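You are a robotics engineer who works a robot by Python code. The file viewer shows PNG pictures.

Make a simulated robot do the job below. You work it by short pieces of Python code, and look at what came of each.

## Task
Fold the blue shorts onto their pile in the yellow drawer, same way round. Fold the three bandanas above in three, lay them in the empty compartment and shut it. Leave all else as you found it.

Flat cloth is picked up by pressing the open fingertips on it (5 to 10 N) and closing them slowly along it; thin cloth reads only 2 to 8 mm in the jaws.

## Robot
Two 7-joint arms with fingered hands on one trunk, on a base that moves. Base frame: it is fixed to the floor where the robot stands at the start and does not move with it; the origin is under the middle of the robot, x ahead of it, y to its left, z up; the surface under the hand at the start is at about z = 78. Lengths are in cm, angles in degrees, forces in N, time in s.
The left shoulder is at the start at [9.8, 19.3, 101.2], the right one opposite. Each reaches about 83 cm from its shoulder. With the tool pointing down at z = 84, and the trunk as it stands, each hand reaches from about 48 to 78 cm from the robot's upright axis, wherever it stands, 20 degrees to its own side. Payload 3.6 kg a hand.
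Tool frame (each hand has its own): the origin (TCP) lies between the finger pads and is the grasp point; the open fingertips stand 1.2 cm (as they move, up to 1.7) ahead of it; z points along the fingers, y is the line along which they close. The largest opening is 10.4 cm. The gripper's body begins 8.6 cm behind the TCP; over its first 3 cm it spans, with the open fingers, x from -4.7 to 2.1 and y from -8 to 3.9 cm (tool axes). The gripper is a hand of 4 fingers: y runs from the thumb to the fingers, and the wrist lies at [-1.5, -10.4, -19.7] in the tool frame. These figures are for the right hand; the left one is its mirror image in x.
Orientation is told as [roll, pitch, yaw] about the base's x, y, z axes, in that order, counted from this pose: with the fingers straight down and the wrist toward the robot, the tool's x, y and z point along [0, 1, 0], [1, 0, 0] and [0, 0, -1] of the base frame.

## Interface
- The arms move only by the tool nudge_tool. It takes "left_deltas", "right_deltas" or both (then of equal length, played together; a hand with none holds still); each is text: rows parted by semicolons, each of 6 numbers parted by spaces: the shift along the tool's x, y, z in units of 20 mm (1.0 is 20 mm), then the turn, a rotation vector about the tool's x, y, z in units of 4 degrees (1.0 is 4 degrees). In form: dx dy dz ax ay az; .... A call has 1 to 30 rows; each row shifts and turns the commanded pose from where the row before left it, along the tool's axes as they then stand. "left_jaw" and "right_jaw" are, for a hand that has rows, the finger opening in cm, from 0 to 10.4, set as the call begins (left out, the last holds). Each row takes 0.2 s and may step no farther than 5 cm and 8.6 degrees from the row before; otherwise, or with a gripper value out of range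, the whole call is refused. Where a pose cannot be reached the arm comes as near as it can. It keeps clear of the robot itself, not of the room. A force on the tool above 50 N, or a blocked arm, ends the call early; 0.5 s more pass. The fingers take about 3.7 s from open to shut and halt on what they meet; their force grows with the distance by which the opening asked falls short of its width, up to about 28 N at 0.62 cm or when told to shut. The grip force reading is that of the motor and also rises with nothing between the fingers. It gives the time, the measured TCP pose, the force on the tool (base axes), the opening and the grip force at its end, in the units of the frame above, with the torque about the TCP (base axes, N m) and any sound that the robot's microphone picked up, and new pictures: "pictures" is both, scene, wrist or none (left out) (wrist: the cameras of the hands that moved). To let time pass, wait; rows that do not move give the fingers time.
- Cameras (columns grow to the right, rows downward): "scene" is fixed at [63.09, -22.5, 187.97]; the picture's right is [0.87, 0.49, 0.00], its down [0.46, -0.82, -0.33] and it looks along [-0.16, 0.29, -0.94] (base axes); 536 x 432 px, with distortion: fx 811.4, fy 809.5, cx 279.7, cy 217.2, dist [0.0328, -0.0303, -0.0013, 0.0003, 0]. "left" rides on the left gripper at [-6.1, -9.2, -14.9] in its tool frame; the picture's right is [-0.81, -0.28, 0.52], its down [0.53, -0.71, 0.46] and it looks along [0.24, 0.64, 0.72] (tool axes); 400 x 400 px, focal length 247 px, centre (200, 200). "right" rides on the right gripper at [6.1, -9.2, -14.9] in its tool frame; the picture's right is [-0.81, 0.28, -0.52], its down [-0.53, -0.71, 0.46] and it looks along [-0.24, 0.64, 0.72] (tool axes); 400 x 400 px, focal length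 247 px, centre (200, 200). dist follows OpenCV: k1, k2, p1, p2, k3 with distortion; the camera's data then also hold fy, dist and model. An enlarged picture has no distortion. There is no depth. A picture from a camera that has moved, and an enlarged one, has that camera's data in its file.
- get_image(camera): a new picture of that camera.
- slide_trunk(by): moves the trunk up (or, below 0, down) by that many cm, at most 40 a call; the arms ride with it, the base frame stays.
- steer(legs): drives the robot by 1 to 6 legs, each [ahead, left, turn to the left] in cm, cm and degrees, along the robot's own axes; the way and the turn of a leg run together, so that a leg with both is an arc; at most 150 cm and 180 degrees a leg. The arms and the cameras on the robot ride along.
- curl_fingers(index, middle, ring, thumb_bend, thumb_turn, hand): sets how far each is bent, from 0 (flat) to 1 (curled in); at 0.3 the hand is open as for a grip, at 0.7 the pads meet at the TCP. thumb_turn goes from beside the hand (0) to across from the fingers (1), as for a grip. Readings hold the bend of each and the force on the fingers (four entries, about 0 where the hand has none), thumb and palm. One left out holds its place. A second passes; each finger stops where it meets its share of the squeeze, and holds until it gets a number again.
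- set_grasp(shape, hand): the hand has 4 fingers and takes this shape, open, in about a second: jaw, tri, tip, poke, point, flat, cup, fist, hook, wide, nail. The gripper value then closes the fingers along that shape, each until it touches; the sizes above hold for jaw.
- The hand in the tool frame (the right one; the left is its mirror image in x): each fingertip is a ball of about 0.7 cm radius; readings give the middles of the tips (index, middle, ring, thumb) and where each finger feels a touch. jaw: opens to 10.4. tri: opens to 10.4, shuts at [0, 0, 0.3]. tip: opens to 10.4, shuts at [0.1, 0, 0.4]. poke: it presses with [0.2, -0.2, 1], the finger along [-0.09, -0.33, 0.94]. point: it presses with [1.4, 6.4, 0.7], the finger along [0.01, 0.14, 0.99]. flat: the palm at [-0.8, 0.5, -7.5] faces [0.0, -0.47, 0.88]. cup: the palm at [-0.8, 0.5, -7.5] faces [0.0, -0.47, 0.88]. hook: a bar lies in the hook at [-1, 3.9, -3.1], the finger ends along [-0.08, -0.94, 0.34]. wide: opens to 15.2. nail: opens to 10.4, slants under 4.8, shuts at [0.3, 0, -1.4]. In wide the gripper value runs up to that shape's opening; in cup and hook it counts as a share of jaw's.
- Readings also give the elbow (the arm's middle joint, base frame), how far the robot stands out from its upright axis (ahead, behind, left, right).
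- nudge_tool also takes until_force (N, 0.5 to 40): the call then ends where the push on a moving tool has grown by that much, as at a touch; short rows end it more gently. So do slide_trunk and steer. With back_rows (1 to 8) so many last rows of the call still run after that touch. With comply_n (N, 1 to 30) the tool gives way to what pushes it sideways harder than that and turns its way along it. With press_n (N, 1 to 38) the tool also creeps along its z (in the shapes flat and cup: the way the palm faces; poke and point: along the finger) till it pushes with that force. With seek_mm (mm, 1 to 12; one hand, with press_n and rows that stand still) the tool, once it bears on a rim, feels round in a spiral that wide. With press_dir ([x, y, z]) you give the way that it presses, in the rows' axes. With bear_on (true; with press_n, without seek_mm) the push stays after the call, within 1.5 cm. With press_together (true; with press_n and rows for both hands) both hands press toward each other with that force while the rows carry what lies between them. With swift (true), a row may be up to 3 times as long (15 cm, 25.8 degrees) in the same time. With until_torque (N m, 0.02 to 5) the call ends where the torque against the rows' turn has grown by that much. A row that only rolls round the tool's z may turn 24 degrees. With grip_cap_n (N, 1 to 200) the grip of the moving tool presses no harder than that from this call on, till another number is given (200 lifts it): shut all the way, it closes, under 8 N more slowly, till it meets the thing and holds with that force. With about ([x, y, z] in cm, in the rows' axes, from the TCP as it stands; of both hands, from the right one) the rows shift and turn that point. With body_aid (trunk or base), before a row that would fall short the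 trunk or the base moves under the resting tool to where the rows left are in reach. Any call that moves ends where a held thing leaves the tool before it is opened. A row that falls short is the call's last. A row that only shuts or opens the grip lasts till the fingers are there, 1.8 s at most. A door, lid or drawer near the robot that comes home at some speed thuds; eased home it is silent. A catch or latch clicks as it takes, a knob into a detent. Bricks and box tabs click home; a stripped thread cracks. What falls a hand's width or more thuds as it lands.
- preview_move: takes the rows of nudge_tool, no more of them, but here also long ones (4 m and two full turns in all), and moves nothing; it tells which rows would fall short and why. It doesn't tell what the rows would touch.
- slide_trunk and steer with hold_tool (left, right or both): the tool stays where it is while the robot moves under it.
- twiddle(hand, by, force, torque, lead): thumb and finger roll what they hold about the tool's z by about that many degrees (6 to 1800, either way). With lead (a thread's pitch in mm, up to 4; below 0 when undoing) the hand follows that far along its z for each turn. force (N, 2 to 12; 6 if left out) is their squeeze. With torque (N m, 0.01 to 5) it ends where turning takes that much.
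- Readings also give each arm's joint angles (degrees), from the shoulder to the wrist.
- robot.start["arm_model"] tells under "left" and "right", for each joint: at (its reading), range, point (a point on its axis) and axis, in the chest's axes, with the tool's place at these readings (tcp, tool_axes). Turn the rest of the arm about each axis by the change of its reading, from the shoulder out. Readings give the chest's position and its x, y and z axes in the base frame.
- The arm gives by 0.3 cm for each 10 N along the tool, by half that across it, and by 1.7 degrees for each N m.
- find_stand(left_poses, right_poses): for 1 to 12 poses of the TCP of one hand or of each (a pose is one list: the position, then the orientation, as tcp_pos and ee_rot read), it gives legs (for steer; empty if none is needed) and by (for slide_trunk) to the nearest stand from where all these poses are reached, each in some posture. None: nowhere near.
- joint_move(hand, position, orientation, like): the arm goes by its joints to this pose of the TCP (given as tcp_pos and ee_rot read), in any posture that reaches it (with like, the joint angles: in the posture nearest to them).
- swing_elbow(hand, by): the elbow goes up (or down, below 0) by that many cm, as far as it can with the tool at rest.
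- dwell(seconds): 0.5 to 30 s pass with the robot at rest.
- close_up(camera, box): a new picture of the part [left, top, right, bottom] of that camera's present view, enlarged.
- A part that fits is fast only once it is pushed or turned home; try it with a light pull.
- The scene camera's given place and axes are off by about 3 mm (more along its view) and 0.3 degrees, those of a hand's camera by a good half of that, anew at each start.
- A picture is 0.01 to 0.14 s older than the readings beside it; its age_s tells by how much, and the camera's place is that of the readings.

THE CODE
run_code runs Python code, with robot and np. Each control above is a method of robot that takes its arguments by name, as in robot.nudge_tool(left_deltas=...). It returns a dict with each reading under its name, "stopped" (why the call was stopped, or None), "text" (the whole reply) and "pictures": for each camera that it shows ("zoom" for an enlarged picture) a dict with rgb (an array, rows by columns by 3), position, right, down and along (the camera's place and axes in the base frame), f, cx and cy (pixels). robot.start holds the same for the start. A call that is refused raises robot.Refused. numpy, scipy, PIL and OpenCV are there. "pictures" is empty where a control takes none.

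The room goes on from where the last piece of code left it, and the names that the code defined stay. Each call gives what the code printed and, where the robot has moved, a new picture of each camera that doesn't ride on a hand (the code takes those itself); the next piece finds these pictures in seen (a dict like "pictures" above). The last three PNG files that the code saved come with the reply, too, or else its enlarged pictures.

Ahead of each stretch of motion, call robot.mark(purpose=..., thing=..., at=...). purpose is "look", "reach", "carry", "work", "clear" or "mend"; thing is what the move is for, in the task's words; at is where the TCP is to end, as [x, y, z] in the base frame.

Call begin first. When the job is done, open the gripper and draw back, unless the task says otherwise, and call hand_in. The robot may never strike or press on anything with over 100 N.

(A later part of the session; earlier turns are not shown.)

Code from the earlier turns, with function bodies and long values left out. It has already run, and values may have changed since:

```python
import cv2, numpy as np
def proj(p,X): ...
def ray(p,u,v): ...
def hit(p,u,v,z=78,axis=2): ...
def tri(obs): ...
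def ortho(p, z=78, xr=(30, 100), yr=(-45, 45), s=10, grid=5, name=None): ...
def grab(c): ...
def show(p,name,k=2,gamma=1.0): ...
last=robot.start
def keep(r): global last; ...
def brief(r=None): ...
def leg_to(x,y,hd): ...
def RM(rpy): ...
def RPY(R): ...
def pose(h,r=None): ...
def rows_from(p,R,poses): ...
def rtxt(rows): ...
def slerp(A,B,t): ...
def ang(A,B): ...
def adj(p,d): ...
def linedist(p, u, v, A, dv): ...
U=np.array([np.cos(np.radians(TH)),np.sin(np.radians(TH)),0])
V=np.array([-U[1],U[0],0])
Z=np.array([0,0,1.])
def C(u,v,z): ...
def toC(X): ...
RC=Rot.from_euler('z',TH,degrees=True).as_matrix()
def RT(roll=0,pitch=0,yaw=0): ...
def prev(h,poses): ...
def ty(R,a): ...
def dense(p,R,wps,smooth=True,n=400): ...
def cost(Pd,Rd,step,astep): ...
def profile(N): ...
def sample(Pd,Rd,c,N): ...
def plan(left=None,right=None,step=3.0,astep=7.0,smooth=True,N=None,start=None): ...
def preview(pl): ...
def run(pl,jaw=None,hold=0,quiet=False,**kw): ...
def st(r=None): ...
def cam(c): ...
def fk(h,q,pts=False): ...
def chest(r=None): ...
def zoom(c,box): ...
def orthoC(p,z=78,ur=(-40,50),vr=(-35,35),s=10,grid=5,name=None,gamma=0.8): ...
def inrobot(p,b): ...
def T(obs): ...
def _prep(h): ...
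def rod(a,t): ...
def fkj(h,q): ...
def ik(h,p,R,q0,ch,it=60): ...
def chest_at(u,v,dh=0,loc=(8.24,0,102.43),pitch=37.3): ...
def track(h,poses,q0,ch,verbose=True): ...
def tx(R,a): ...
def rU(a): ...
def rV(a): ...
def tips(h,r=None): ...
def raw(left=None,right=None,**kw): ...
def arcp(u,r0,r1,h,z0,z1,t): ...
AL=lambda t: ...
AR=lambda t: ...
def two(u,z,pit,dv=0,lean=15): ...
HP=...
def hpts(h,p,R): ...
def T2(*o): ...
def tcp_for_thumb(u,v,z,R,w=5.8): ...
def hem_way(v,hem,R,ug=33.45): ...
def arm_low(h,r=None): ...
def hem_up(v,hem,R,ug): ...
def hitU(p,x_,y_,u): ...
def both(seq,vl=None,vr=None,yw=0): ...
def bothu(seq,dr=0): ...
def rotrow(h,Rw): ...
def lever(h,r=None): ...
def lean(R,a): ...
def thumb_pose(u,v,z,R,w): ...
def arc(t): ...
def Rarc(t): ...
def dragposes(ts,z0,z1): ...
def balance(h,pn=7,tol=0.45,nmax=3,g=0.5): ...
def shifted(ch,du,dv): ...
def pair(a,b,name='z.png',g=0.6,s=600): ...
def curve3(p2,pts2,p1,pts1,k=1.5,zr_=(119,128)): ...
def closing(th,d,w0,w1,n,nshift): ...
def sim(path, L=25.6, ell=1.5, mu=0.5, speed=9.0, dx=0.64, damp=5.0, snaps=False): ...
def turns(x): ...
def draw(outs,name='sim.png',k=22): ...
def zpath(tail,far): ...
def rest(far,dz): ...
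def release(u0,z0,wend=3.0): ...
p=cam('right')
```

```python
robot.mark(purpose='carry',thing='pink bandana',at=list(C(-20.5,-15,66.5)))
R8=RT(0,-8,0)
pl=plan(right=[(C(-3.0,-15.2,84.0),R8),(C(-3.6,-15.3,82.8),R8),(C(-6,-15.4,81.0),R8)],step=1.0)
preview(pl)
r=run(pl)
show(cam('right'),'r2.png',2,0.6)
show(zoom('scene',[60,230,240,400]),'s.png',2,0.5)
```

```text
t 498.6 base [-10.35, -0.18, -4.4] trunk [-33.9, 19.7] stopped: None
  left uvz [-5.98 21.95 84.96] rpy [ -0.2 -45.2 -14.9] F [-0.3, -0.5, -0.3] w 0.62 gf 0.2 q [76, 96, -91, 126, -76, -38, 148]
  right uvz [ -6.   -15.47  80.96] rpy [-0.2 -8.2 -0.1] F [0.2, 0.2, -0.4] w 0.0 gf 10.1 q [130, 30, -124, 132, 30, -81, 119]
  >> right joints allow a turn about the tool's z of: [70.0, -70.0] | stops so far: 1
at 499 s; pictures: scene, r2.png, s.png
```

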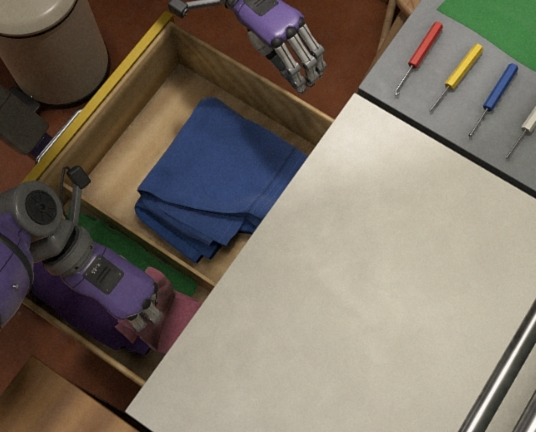

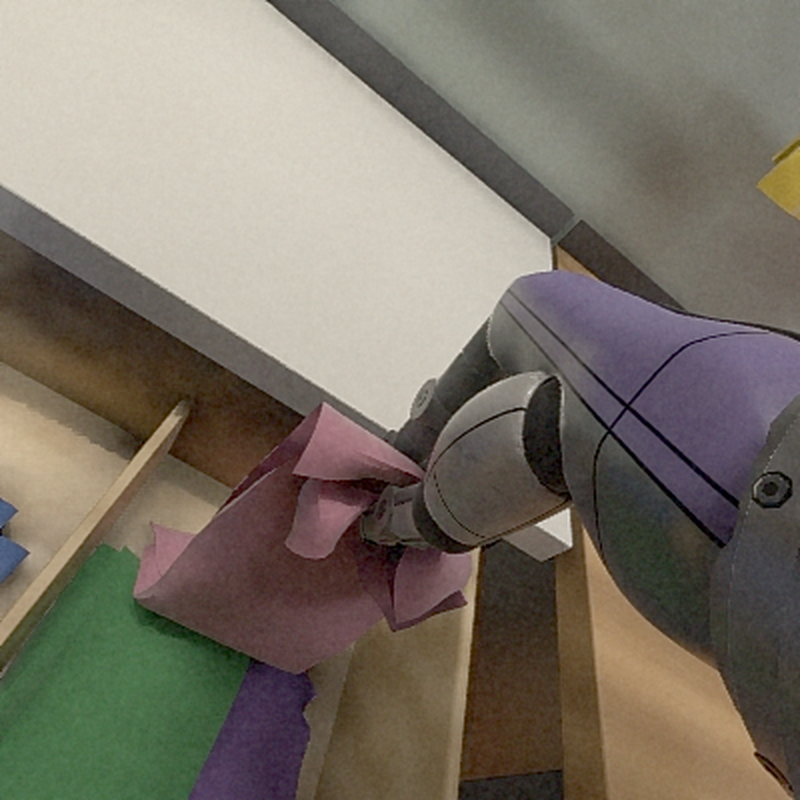

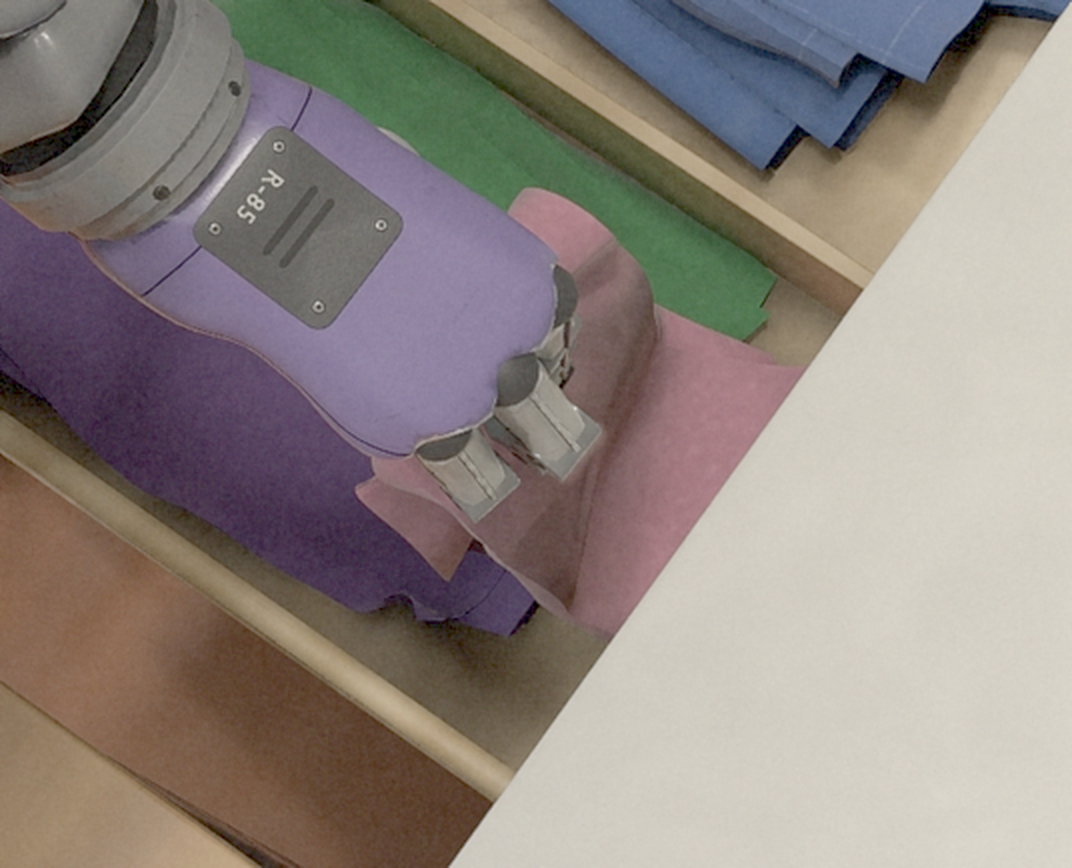

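```python
p=cam('right')
for px in [(76.5,261),(68,297),(150,336)]:
    print(px,[toC(hit(p,*px,z)).round(1).tolist() for z in (63.6,64.5,66)])
for pit in (-8,-4,0,5):
  for u,z in ((-21.4,69),(-21.4,66.5),(-20.3,66)):
    P=toC(hpts('right',C(u,-15.3,z),RT(0,pit,0)))
    m=P[:,2]<75.2
    print(pit,u,z,'min u below panel top',P[m,0].min().round(1))
```

```text
(76.5, 261) [[-2.9, -8.4, 63.6], [-3.3, -8.4, 64.5], [-4.0, -8.5, 66.0]]
(68, 297) [[-6.8, -9.8, 63.6], [-7.1, -9.8, 64.5], [-7.6, -9.8, 66.0]]
(150, 336) [[-6.9, -20.3, 63.6], [-7.2, -20.0, 64.5], [-7.7, -19.5, 66.0]]
-8 -21.4 69 min u below panel top -68.4
-8 -21.4 66.5 min u below panel top -71.1
-8 -20.3 66 min u below panel top -70.0
-4 -21.4 69 min u below panel top -68.2
-4 -21.4 66.5 min u below panel top -70.6
-4 -20.3 66 min u below panel top -69.5
0 -21.4 69 min u below panel top -67.9
0 -21.4 66.5 min u below panel top -70.0
0 -20.3 66 min u below panel top -68.9
5 -21.4 69 min u below panel top -67.5
5 -21.4 66.5 min u below panel top -67.5
5 -20.3 66 min u below panel top -66.4
at 499 s; pictures: none, as the robot has not moved
```

```python
print(HP)
for pit in (-8,-4,0):
  for u,z in ((-21.4,69),(-21.4,66.5),(-20.3,66)):
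    P=hpts('right',C(u,-15.3,z),RT(0,pit,0))
    print(pit,u,z,P[np.argsort(P[:,0])][:5].tolist())
R0=RT(0,0,0)
way=[(C(-9.5,-15.4,78.3),RT(0,-7,0)),(C(-14,-15.4,74.6),RT(0,-5,0)),(C(-18.3,-15.4,71.0),RT(0,-2,0)),(C(-21.4,-15.4,68.8),R0)]
pl=plan(right=way,step=1.5)
print(preview(pl))
```

```text
[[ -4.7  -8.   -8.6]
 [  2.1  -8.   -8.6]
 [ -4.7  -8.  -11.6]
 [  2.1  -8.  -11.6]
 [ -4.7   3.9  -8.6]
 [  2.1   3.9  -8.6]
 [  6.1  -9.2 -14.9]
 [ -1.5 -10.4 -19.7]
 [  0.   -6.   -4. ]]
-8 -21.4 69 [[-34.4, -16.8, 87.1], [-32.6, -9.2, 82.5], [-30.9, -13.2, 79.4], [-30.9, -20.0, 79.4], [-30.5, -20.0, 76.4]]
-8 -21.4 66.5 [[-34.4, -16.8, 84.6], [-32.6, -9.2, 80.0], [-30.9, -13.2, 76.9], [-30.9, -20.0, 76.9], [-30.5, -20.0, 73.9]]
-8 -20.3 66 [[-33.3, -16.8, 84.1], [-31.5, -9.2, 79.5], [-29.8, -13.2, 76.4], [-29.8, -20.0, 76.4], [-29.4, -20.0, 73.4]]
-4 -21.4 69 [[-33.1, -16.8, 87.9], [-31.6, -9.2, 83.2], [-30.2, -13.2, 80.0], [-30.2, -20.0, 80.0], [-30.0, -20.0, 77.0]]
-4 -21.4 66.5 [[-33.1, -16.8, 85.4], [-31.6, -9.2, 80.7], [-30.2, -13.2, 77.5], [-30.2, -20.0, 77.5], [-30.0, -20.0, 74.5]]
-4 -20.3 66 [[-32.0, -16.8, 84.9], [-30.5, -9.2, 80.2], [-29.1, -13.2, 77.0], [-29.1, -20.0, 77.0], [-28.9, -20.0, 74.0]]
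0 -21.4 69 [[-31.8, -16.8, 88.7], [-30.6, -9.2, 83.9], [-29.4, -20.0, 77.6], [-29.4, -13.2, 77.6], [-29.4, -13.2, 80.6]]
0 -21.4 66.5 [[-31.8, -16.8, 86.2], [-30.6, -9.2, 81.4], [-29.4, -20.0, 75.1], [-29.4, -13.2, 75.1], [-29.4, -13.2, 78.1]]
0 -20.3 66 [[-30.7, -16.8, 85.7], [-29.5, -9.2, 80.9], [-28.3, -20.0, 74.6], [-28.3, -13.2, 74.6], [-28.3, -13.2, 77.6]]
every row is in reach
at 499 s; pictures: scene
```

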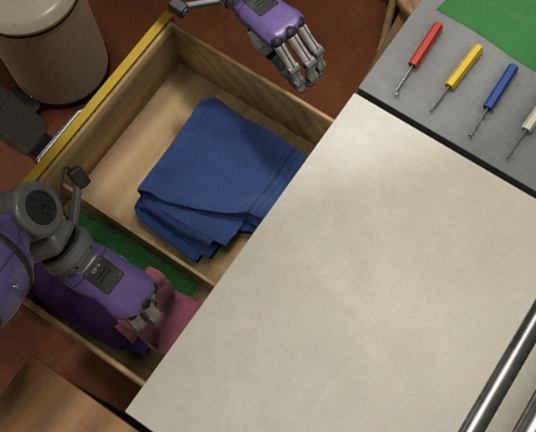

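```python
r=run(pl)
p=cam('right')
show(p,'r2.png',2,0.6)
show(zoom('scene',[0,190,230,400]),'s.png',2,0.5)
```

```text
t 502.4 base [-10.35, -0.18, -4.4] trunk [-33.9, 19.7] stopped: None
  left uvz [-5.98 21.95 84.97] rpy [ -0.2 -45.2 -14.9] F [-0.3, -0.6, -0.4] w 0.62 gf 0.0 q [76, 95, -91, 126, -76, -39, 148]
  right uvz [-21.42 -15.4   68.86] rpy [-0.2  0.   0.1] F [0.2, -0.3, -0.2] w 0.0 gf 9.7 q [101, 24, -131, 136, 10, -98, 129]
  >> right joints allow a turn about the tool's z of: [50.0, -90.0] | stops so far: 1
at 502 s; pictures: scene, r2.png, s.png
```

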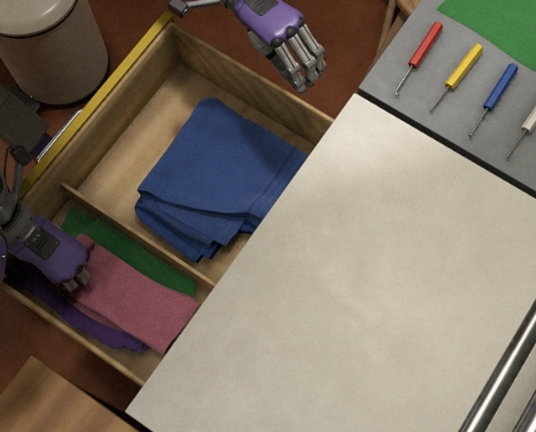

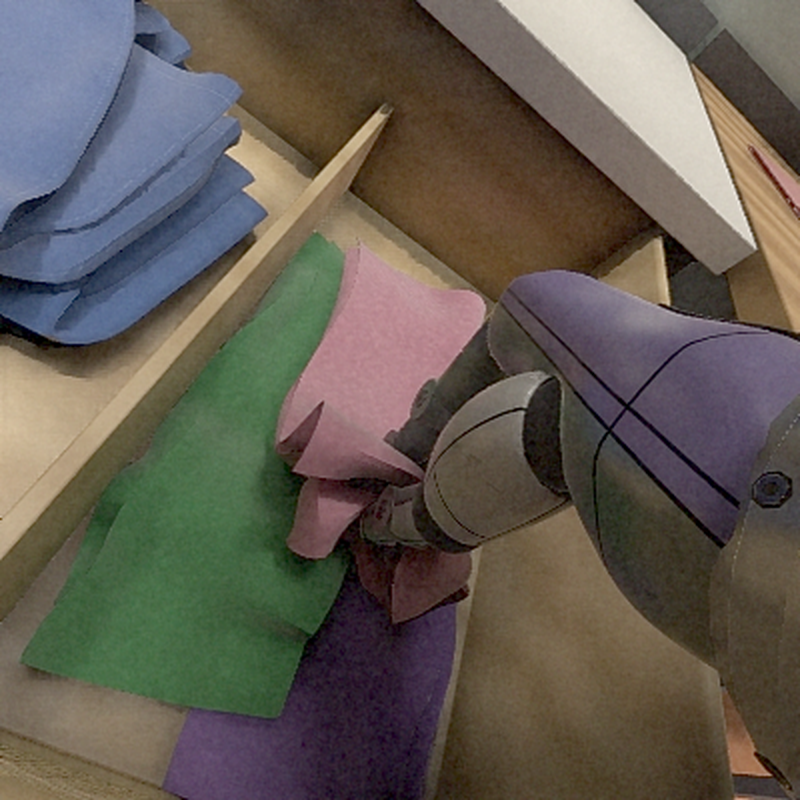

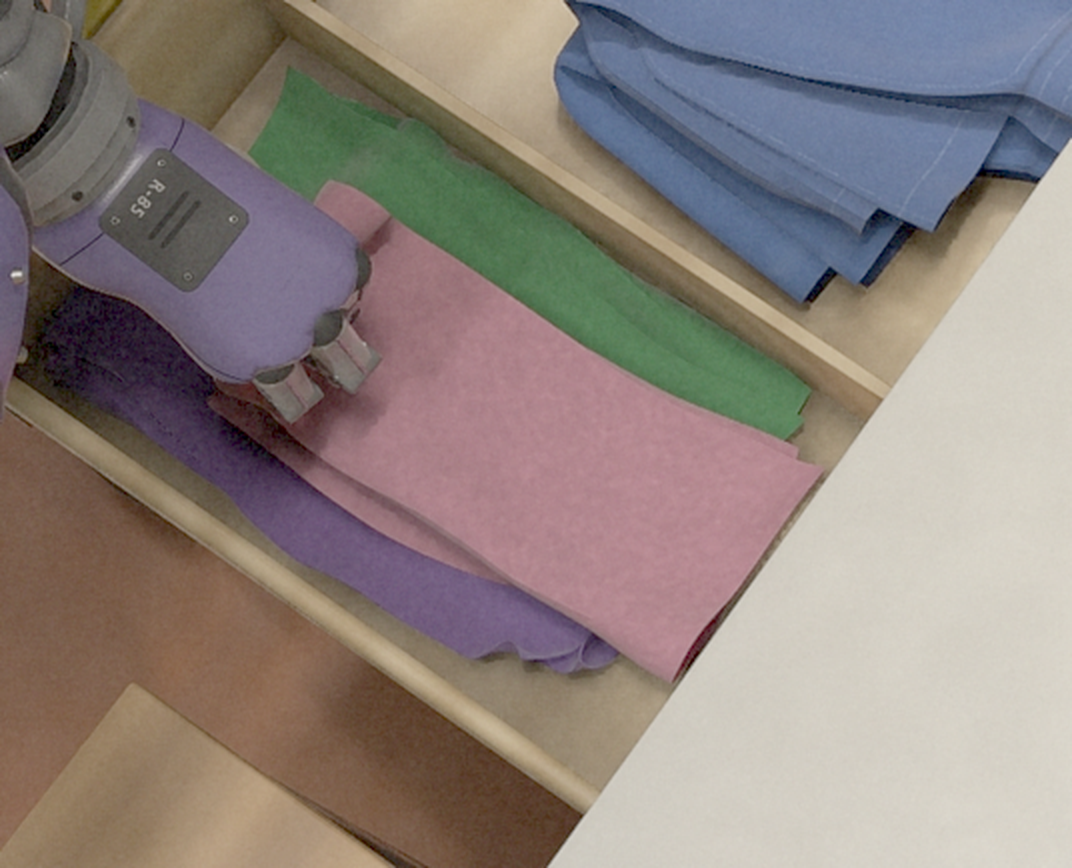

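```python
orthoC(zoom('scene',[0,190,230,400]),64.2,(-33,0),(-24,-5),26,grid=2,name='o.png',gamma=0.5)
show(zoom('right',[110,170,270,330]),'r.png',2,0.5)
print(tips('right'))
```

```text
[[-20.96 -14.83  68.37]
 [-20.93 -16.53  68.32]
 [-21.37 -18.21  68.76]
 [-22.51 -15.53  68.35]]
at 502 s; pictures: o.png, r.png
```

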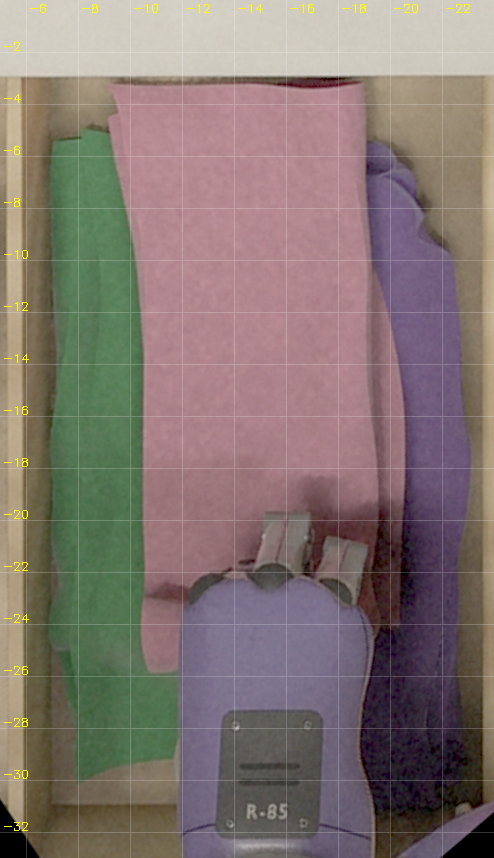

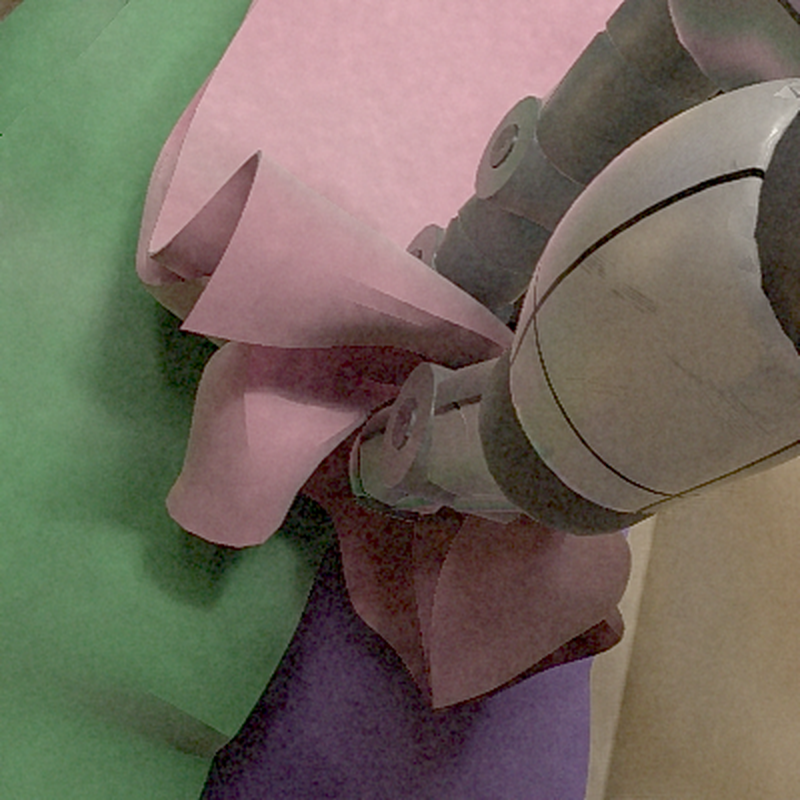

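```python
r=run(plan(right=[(C(-21.5,-15.4,66.3),R0)],step=1.0),until_force=4)
robot.mark(purpose='clear',thing='pink bandana',at=list(C(-19,-15.4,73)))
r=raw(right=[np.zeros(6)]*7,right_jaw=4.0)
show(zoom('right',[90,150,290,350]),'r.png',2,0.5)
```

```text
t 503.9 base [-10.35, -0.18, -4.4] trunk [-33.9, 19.7] stopped: None
  left uvz [-5.98 21.94 84.97] rpy [ -0.2 -45.2 -14.9] F [-0.3, -0.5, -0.3] w 0.62 gf 0.1 q [76, 95, -91, 126, -76, -38, 148]
  right uvz [-21.46 -15.39  66.32] rpy [0.2 0.3 0. ] F [0.2, 0.3, 0.1] w 0.0 gf 9.7 q [95, 27, -128, 132, 5, -95, 124]
  >> right joints allow a turn about the tool's z of: [50.0, -90.0] | stops so far: 1
t 506.4 base [-10.35, -0.18, -4.4] trunk [-33.9, 19.7] stopped: None
  left uvz [-5.98 21.94 84.96] rpy [ -0.2 -45.2 -14.9] F [-0.3, -0.5, -0.3] w 0.62 gf 0.0 q [76, 95, -91, 126, -76, -39, 148]
  right uvz [-21.48 -15.39  66.32] rpy [0.2 0.3 0. ] F [0.0, 0.1, -0.3] w 4.1 gf 0.1 q [95, 27, -128, 132, 5, -95, 124]
at 506 s; pictures: scene, r.png
```

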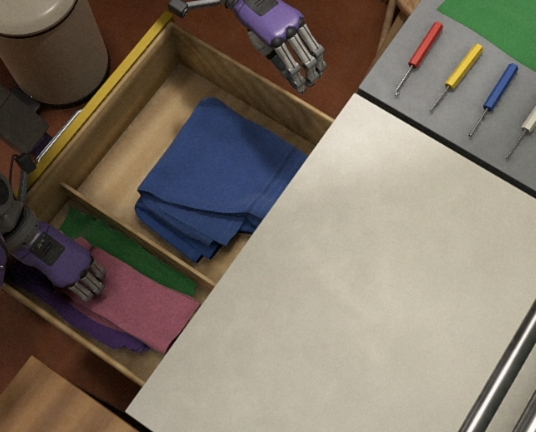

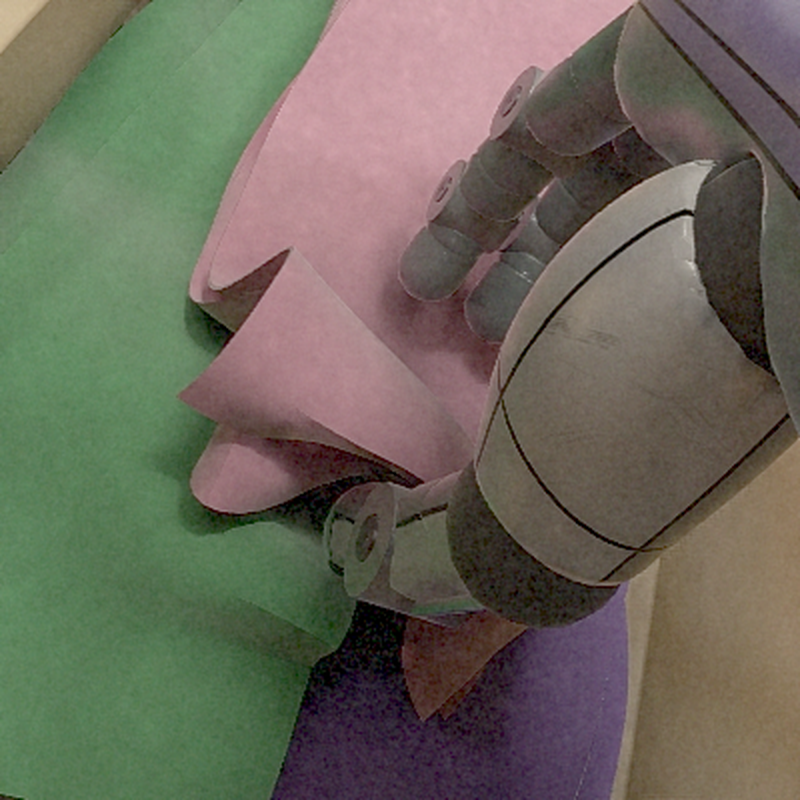

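```python
r=run(plan(right=[(C(-21.5,-15.4,68.5),R0),(C(-20.5,-15.2,71.5),RT(0,-6,0)),(C(-17,-14.8,73),RT(0,-14,0))],step=1.5))
show(cam('right'),'r.png',2,0.5)
orthoC(zoom('scene',[0,190,230,400]),64.2,(-33,0),(-24,-5),26,grid=2,name='o.png',gamma=0.5)
```

```text
t 508.6 base [-10.35, -0.18, -4.4] trunk [-33.9, 19.7] stopped: None
  left uvz [-5.98 21.94 84.99] rpy [ -0.2 -45.2 -14.9] F [-0.1, -0.5, -0.3] w 0.62 gf 0.1 q [76, 95, -91, 126, -76, -39, 148]
  right uvz [-16.99 -14.76  72.99] rpy [ -0.2 -14.1   0.2] F [-0.5, 0.2, -0.2] w 4.1 gf 0.1 q [100, 24, -128, 137, 0, -108, 124]
  >> right joints allow a turn about the tool's z of: [10.0, -100.0] | stops so far: 1
at 509 s; pictures: scene, r.png, o.png
```

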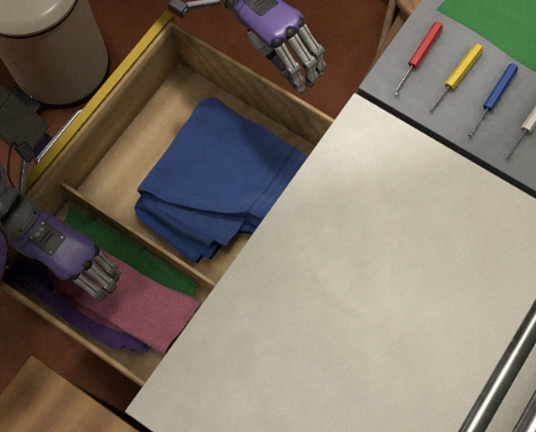

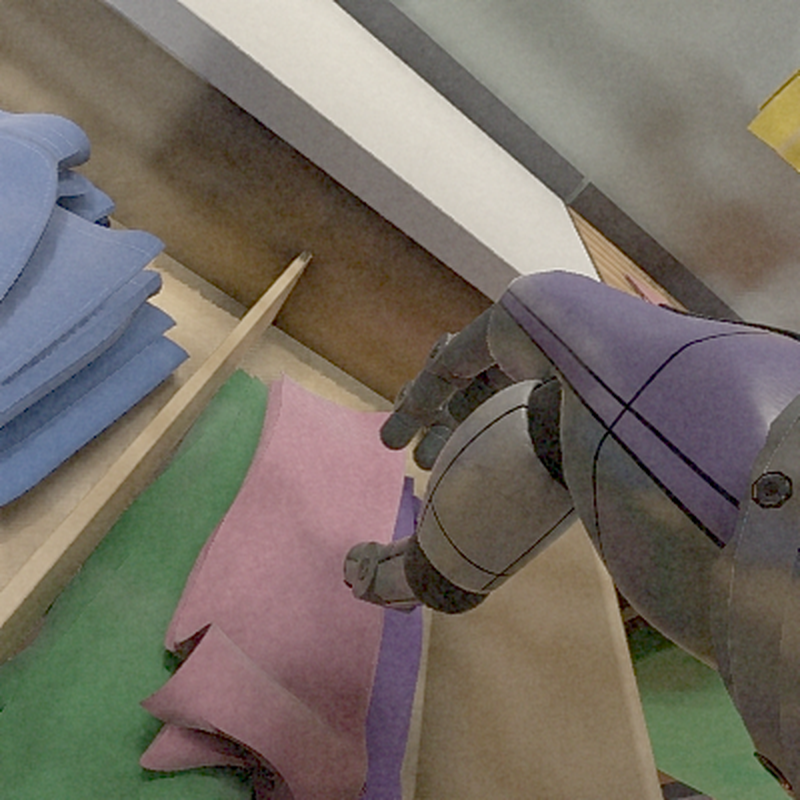

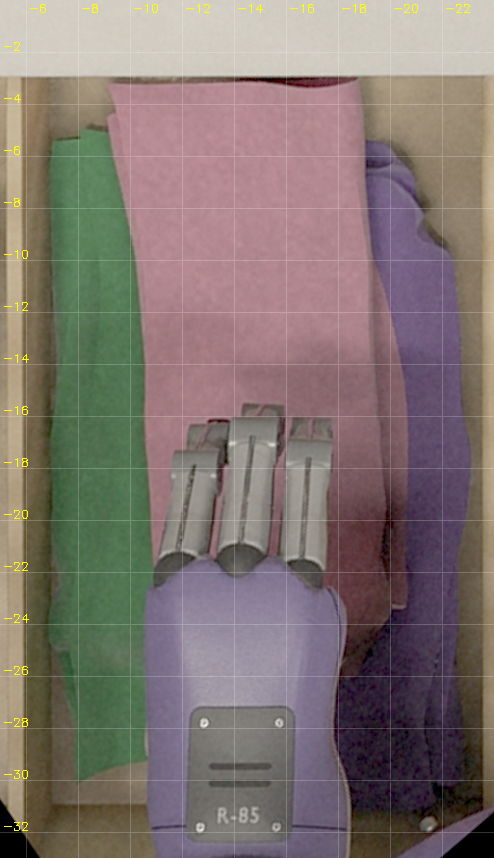

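```python
show(zoom('right',[50,270,220,400]),'r.png',2,0.5)
p=cam('right')
for px in [(105,312),(70,352),(70,382),(83,322)]:
    print(px,[toC(hit(p,*px,z)).round(1).tolist() for z in (64.5,66,67.5)])
```

```text
(105, 312) [[-20.0, -12.0, 64.5], [-20.7, -11.7, 66.0], [-21.4, -11.5, 67.5]]
(70, 352) [[-23.3, -11.0, 64.5], [-23.8, -10.8, 66.0], [-24.2, -10.6, 67.5]]
(70, 382) [[-24.8, -11.9, 64.5], [-25.2, -11.7, 66.0], [-25.5, -11.4, 67.5]]
(83, 322) [[-21.3, -10.8, 64.5], [-21.9, -10.7, 66.0], [-22.5, -10.5, 67.5]]
at 509 s; pictures: r.png
```

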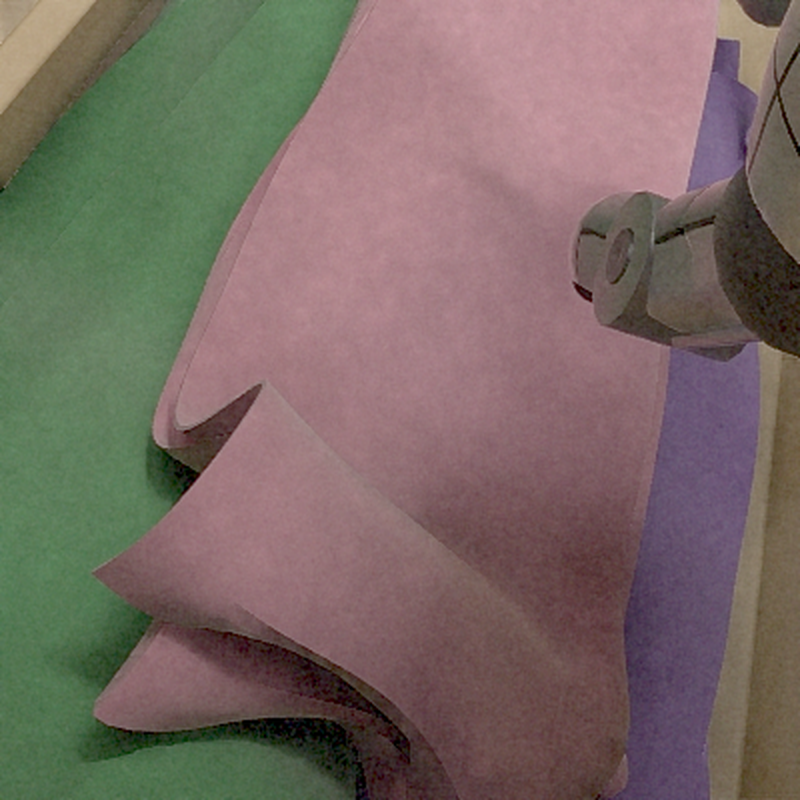

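```python
robot.mark(purpose='work',thing='pink bandana',at=list(C(-25.2,-12.2,65.7)))
plA=plan(right=[(C(-16.8,-12.8,68.8),RT(0,5,0)),(C(-18.0,-12.2,66.0),RT(0,12,0))],step=1.5,astep=4)
print(preview(plA))
r=run(plA,jaw={'right':0.6})
print(tips('right'))
plB=plan(right=[(C(-19.5,-12.2,65.7),RT(0,13,0)),(C(-25.2,-12.2,65.7),RT(0,16,0))],step=0.6)
print(preview(plB))
show(cam('right'),'r0.png',2,0.5)
if abs(r['right_contact_force'][2])<1.5:
    r=run(plB,until_force=3)
    print(tips('right'))
show(cam('right'),'r.png',2,0.5)
```

```text
every row is in reach
t 510.9 base [-10.35, -0.18, -4.4] trunk [-33.9, 19.7] stopped: None
  left uvz [-5.97 21.95 84.96] rpy [ -0.2 -45.2 -14.9] F [-0.1, -0.4, -0.4] w 0.62 gf 0.0 q [76, 95, -91, 126, -76, -39, 148]
  right uvz [-18.06 -12.23  66.02] rpy [ 0.1 12.  -0.3] F [-0.1, 0.2, -0.1] w 0.43 gf 0.1 q [99, 25, -118, 122, 26, -82, 115]
  >> right joints allow a turn about the tool's z of: [80.0, -80.0] | stops so far: 1
[[-17.2  -11.59  65.44]
 [-17.1  -13.28  65.36]
 [-17.01 -15.02  65.84]
 [-19.23 -12.17  65.98]]
every row is in reach
t 514.3 base [-10.35, -0.18, -4.4] trunk [-33.9, 19.7] stopped: None
  left uvz [-5.98 21.95 84.96] rpy [ -0.2 -45.2 -14.9] F [-0.3, -0.3, -0.3] w 0.62 gf 0.0 q [76, 95, -91, 126, -76, -39, 148]
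  right uvz [-25.13 -12.23  65.74] rpy [-0.1 16.   0.2] F [0.4, -0.4, 0.0] w 0.43 gf 0.2 q [94, 24, -120, 129, 24, -89, 120]
  >> right joints allow a turn about the tool's z of: [70.0, -80.0] | stops so far: 1
[[-24.32 -11.59  65.1 ]
 [-24.21 -13.27  65.02]
 [-24.07 -15.01  65.5 ]
 [-26.31 -12.19  65.78]]
at 514 s; pictures: scene, r0.png, r.png
```

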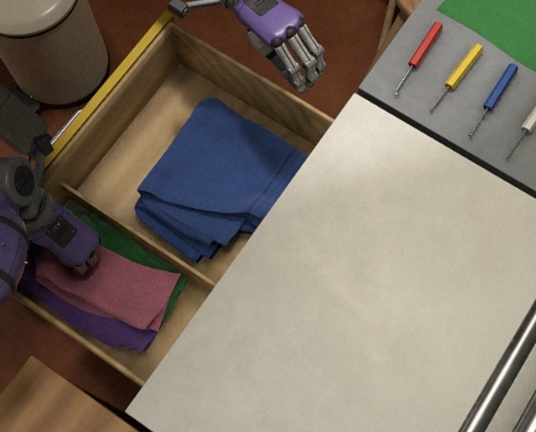

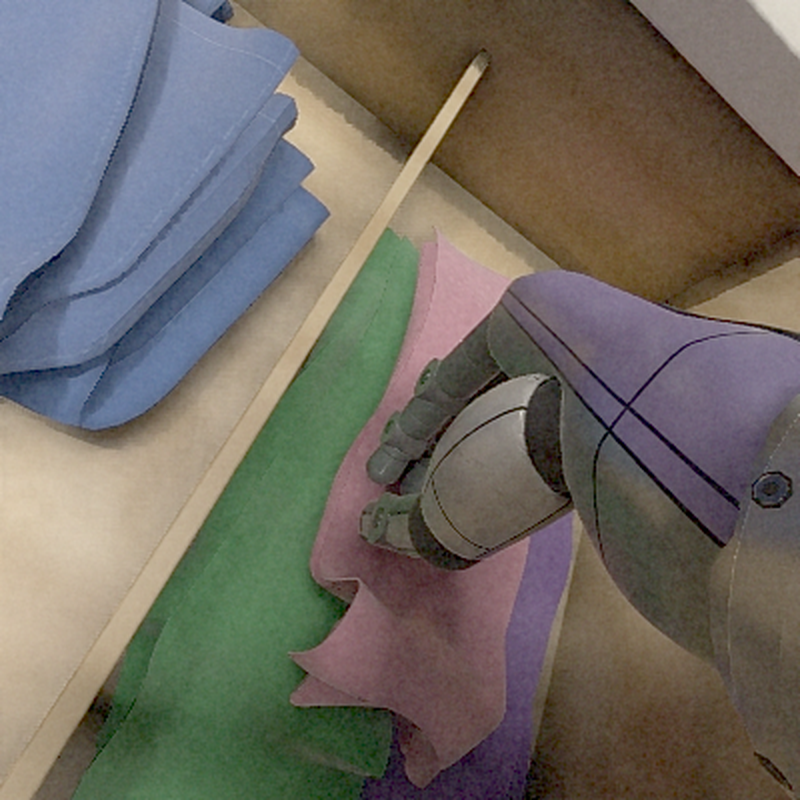

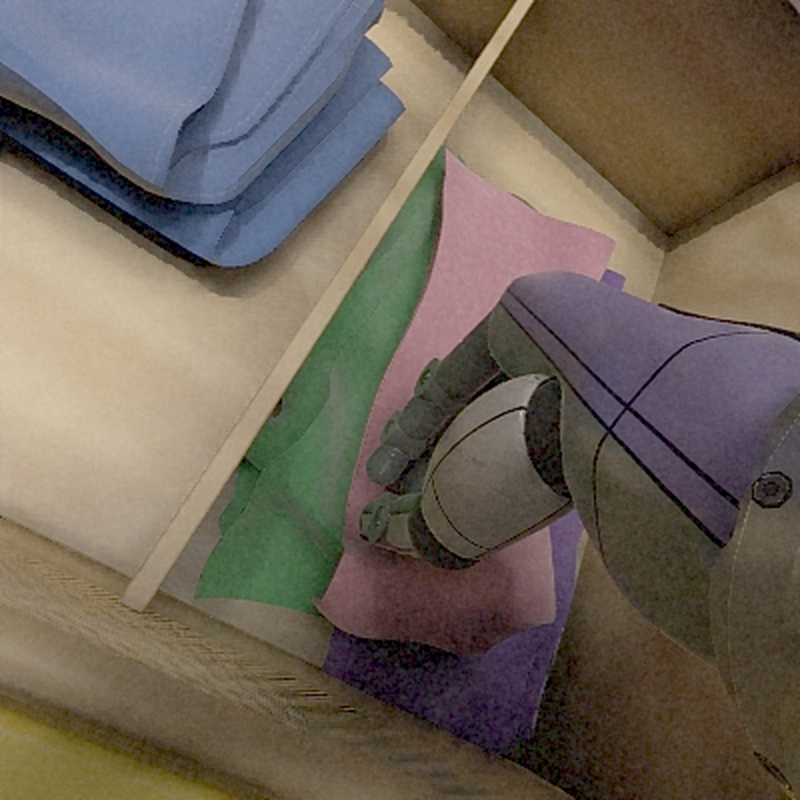

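```python
robot.mark(purpose='clear',thing='pink bandana',at=list(C(-10,-29,87)))
way=[(C(-24.6,-12.3,68.5),RT(0,14,0)),(C(-21.5,-14,75),RT(0,5,0)),(C(-16,-20,83),RT(0,-8,0)),(C(-10,-29,87),RT(0,-15,0))]
pl=plan(right=way,step=2.5,astep=5)
print(preview(pl))
pics=[]
r=run({'right':pl['right'][:5]},quiet=True); pics.append(cam('right'))
r=run({'right':pl['right'][5:]})
show(pics[0],'r.png',2,0.5)
orthoC(zoom('scene',[0,190,230,400]),64.2,(-33,0),(-24,-5),26,grid=2,name='o.png',gamma=0.5)
show(zoom('scene',[0,190,230,400]),'s.png',2,0.5)
```

```text
right hand would fall short: row 6, 7, 8, 9, 10, 11, 12, 13, 14, 16 (row 6: joint 4 at its end (1 is at the shoulder); short by 1.2 cm and 1.0 degrees; the last pose is in reach with the trunk moved by 10.0 cm; with body_aid the robot looks for a place from which the rows are in reach)
  >> right joints allow a turn about the tool's z of: [50.0, 0.0] | stops so far: 1
t 516.3 base [-10.35, -0.18, -4.4] trunk [-33.9, 19.7] stopped: None
  left uvz [-5.98 21.94 84.96] rpy [ -0.2 -45.2 -14.9] F [-0.1, -0.4, -0.3] w 0.62 gf 0.1 q [76, 95, -91, 126, -76, -39, 148]
  right uvz [-21.16 -14.14  75.4 ] rpy [ 0.1  4.  -0.2] F [-0.3, -0.2, -0.2] w 0.43 gf 0.0 q [104, 27, -116, 144, 25, -102, 122]
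  >> right hand out of reach, approached as far as the arm can: row 1 (row 1: joint 4 at its end (1 is at the shoulder); short by 1.2 cm and 2.0 degrees) | right joints allow a turn about the tool's z of: [50.0, 0.0] | stops so far: 1
at 516 s; pictures: scene, r.png, o.png, s.png
```

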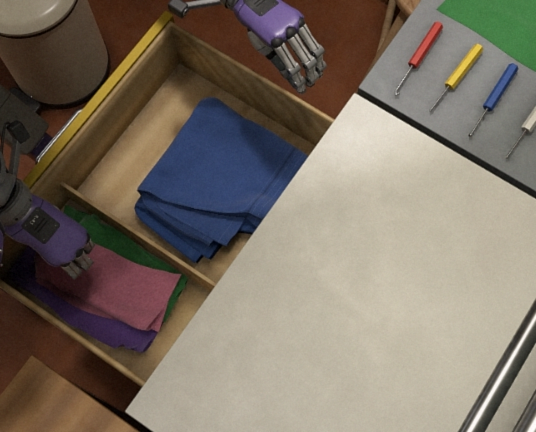

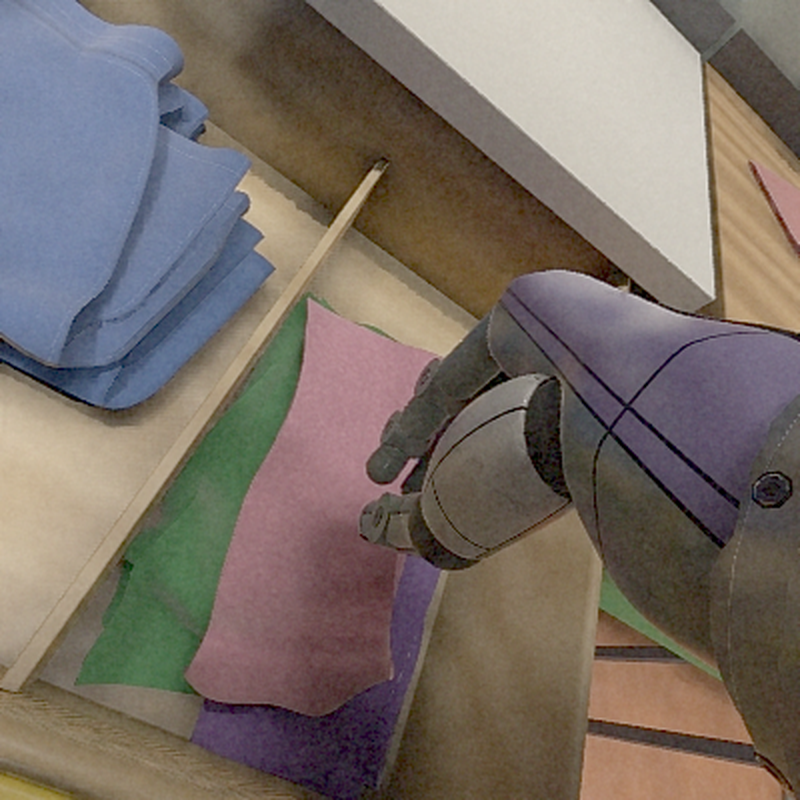

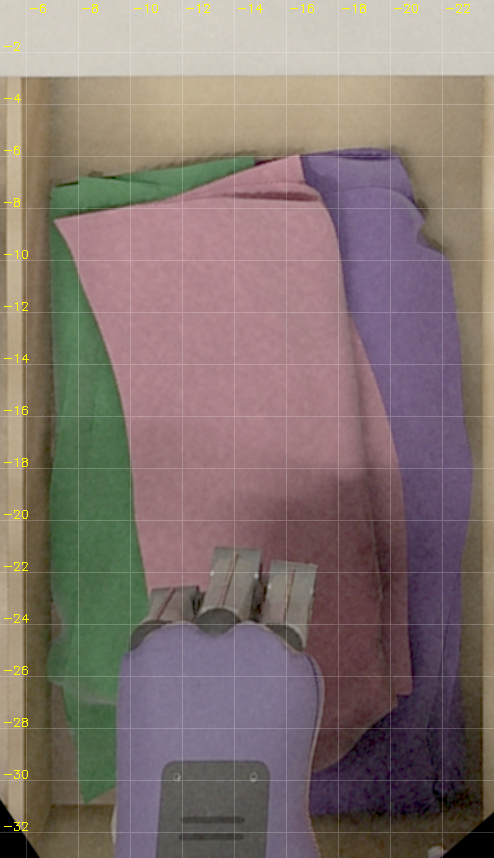

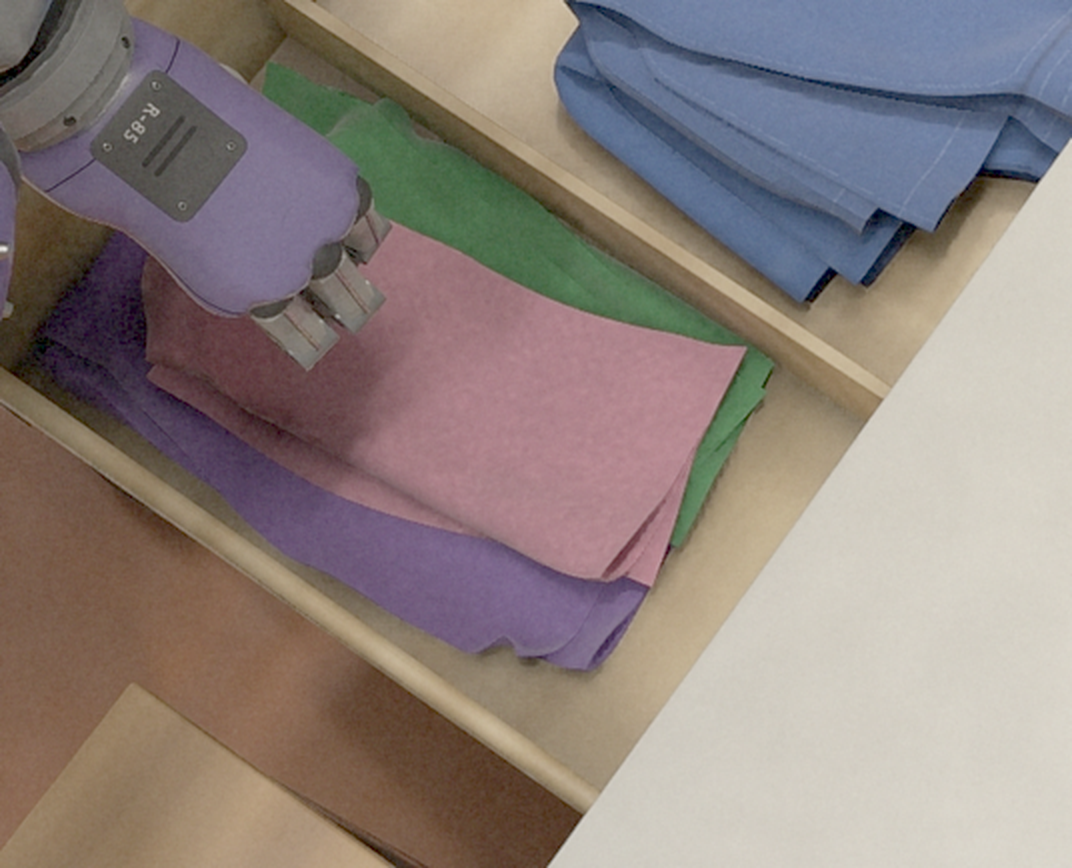

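```python
z=zoom('right',[30,260,220,400])
show(z,'r.png',2,0.45)
p=cam('right')
orthoC(p,64.6,(-33,-3),(-24,-5),26,grid=2,name='o.png',gamma=0.5)
```

```text
at 516 s; pictures: r.png, o.png
```

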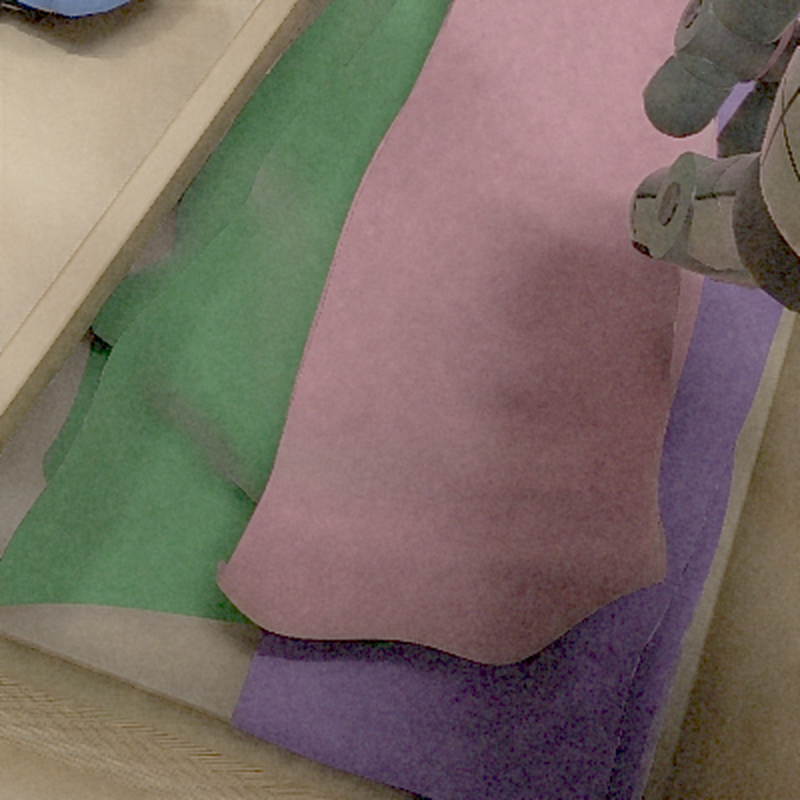

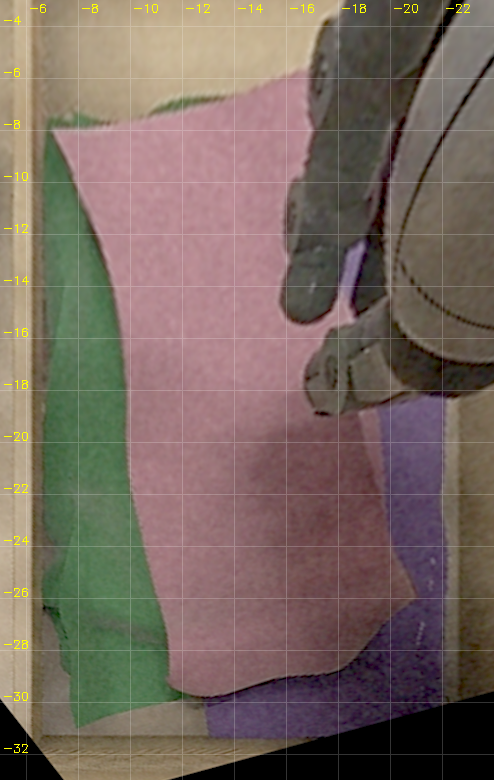

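```python
R7=RT(0,7,0)
def fing_pose(u,v,z,R,w=10.4): # middle fingertip centre at u,v,z
    return (C(u,v,z)-R@np.array([-1.1,w/2+0.7,0.4]),R)
robot.mark(purpose='mend',thing='pink bandana',at=list(fing_pose(-9.6,-13.7,65.2,R7)[0]))
pl=plan(right=[fing_pose(-11.5,-14,70.5,R7),fing_pose(-9.6,-13.7,66.6,R7)],step=0.7)
print(len(pl['right']),preview(pl))
r=run(pl,jaw={'right':10.4},hold=2)
print(tips('right'))
show(cam('right'),'r.png',2,0.5)
```

```text
17 every row is in reach
t 520.4 base [-10.35, -0.18, -4.4] trunk [-33.9, 19.7] stopped: None
  left uvz [-5.98 21.94 84.95] rpy [ -0.2 -45.2 -14.9] F [0.0, -0.4, -0.4] w 0.62 gf 0.1 q [76, 95, -91, 126, -76, -39, 148]
  right uvz [-15.44 -12.56  67.68] rpy [-0.2  7.1 -0. ] F [-0.1, 0.0, -0.2] w 9.63 gf 0.1 q [101, 26, -118, 123, 24, -84, 114]
  >> right joints allow a turn about the tool's z of: [80.0, -80.0] | stops so far: 1
[[ -9.64 -11.99  66.62]
 [ -9.66 -13.62  66.68]
 [ -9.52 -15.38  66.88]
 [-21.36 -12.57  68.24]]
at 521 s; pictures: scene, r.png
```

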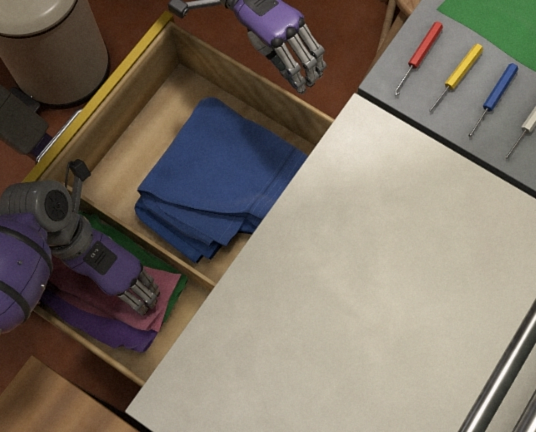

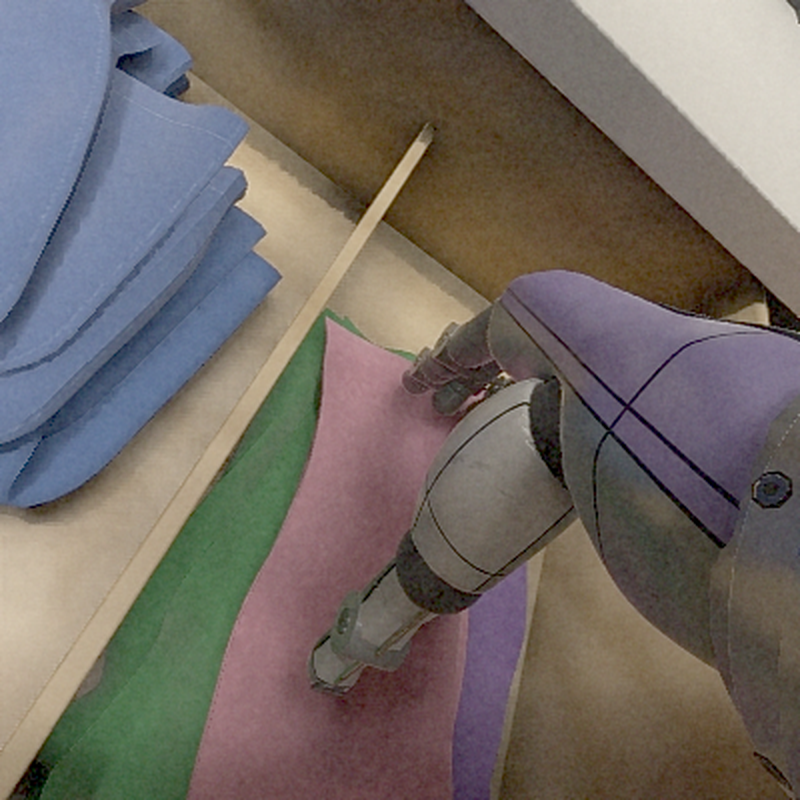

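```python
def wshift(h,d,n=1,still=0,**kw):
    p,R=pose(h); dl=R.T@(d[0]*U+d[1]*V+d[2]*Z)/2/n
    rows=[np.r_[dl,0,0,0]]*n+[np.zeros(6)]*still
    r=keep(robot.nudge_tool(**{h+'_deltas':rtxt(rows)},**kw)); return r
def Fc(h): return (RC.T@np.array(last[h+'_contact_force'])).round(2)
r=wshift('right',(0,0,-1.15),3,4); F0=Fc('right'); print(tips('right')[:2,2],F0,last['right_gripper_width'])
print([k for k in last if 'force' in k or 'touch' in k])
for k in range(7):
    r=wshift('right',(0,0,-0.13),1,3); F=Fc('right'); print(tips('right')[:2,2],F,[last[k] for k in last if k.startswith('right') and ('touch' in k or 'finger_f' in k)])
    if F[2]-F0[2]>0.3: break
show(zoom('right',[130,130,270,270]),'r.png',2,0.5)
```

```text
[65.48 65.54] [ 0.01 -0.1  -0.2 ] 9.63
['left_contact_force', 'left_mean force', 'left_grasp_force', 'left_finger forces', 'right_contact_force', 'right_mean force', 'right_grasp_force', 'right_finger forces']
[65.39 65.45] [ 0.01 -0.1   0.1 ] []
at 525 s; pictures: scene, r.png
```

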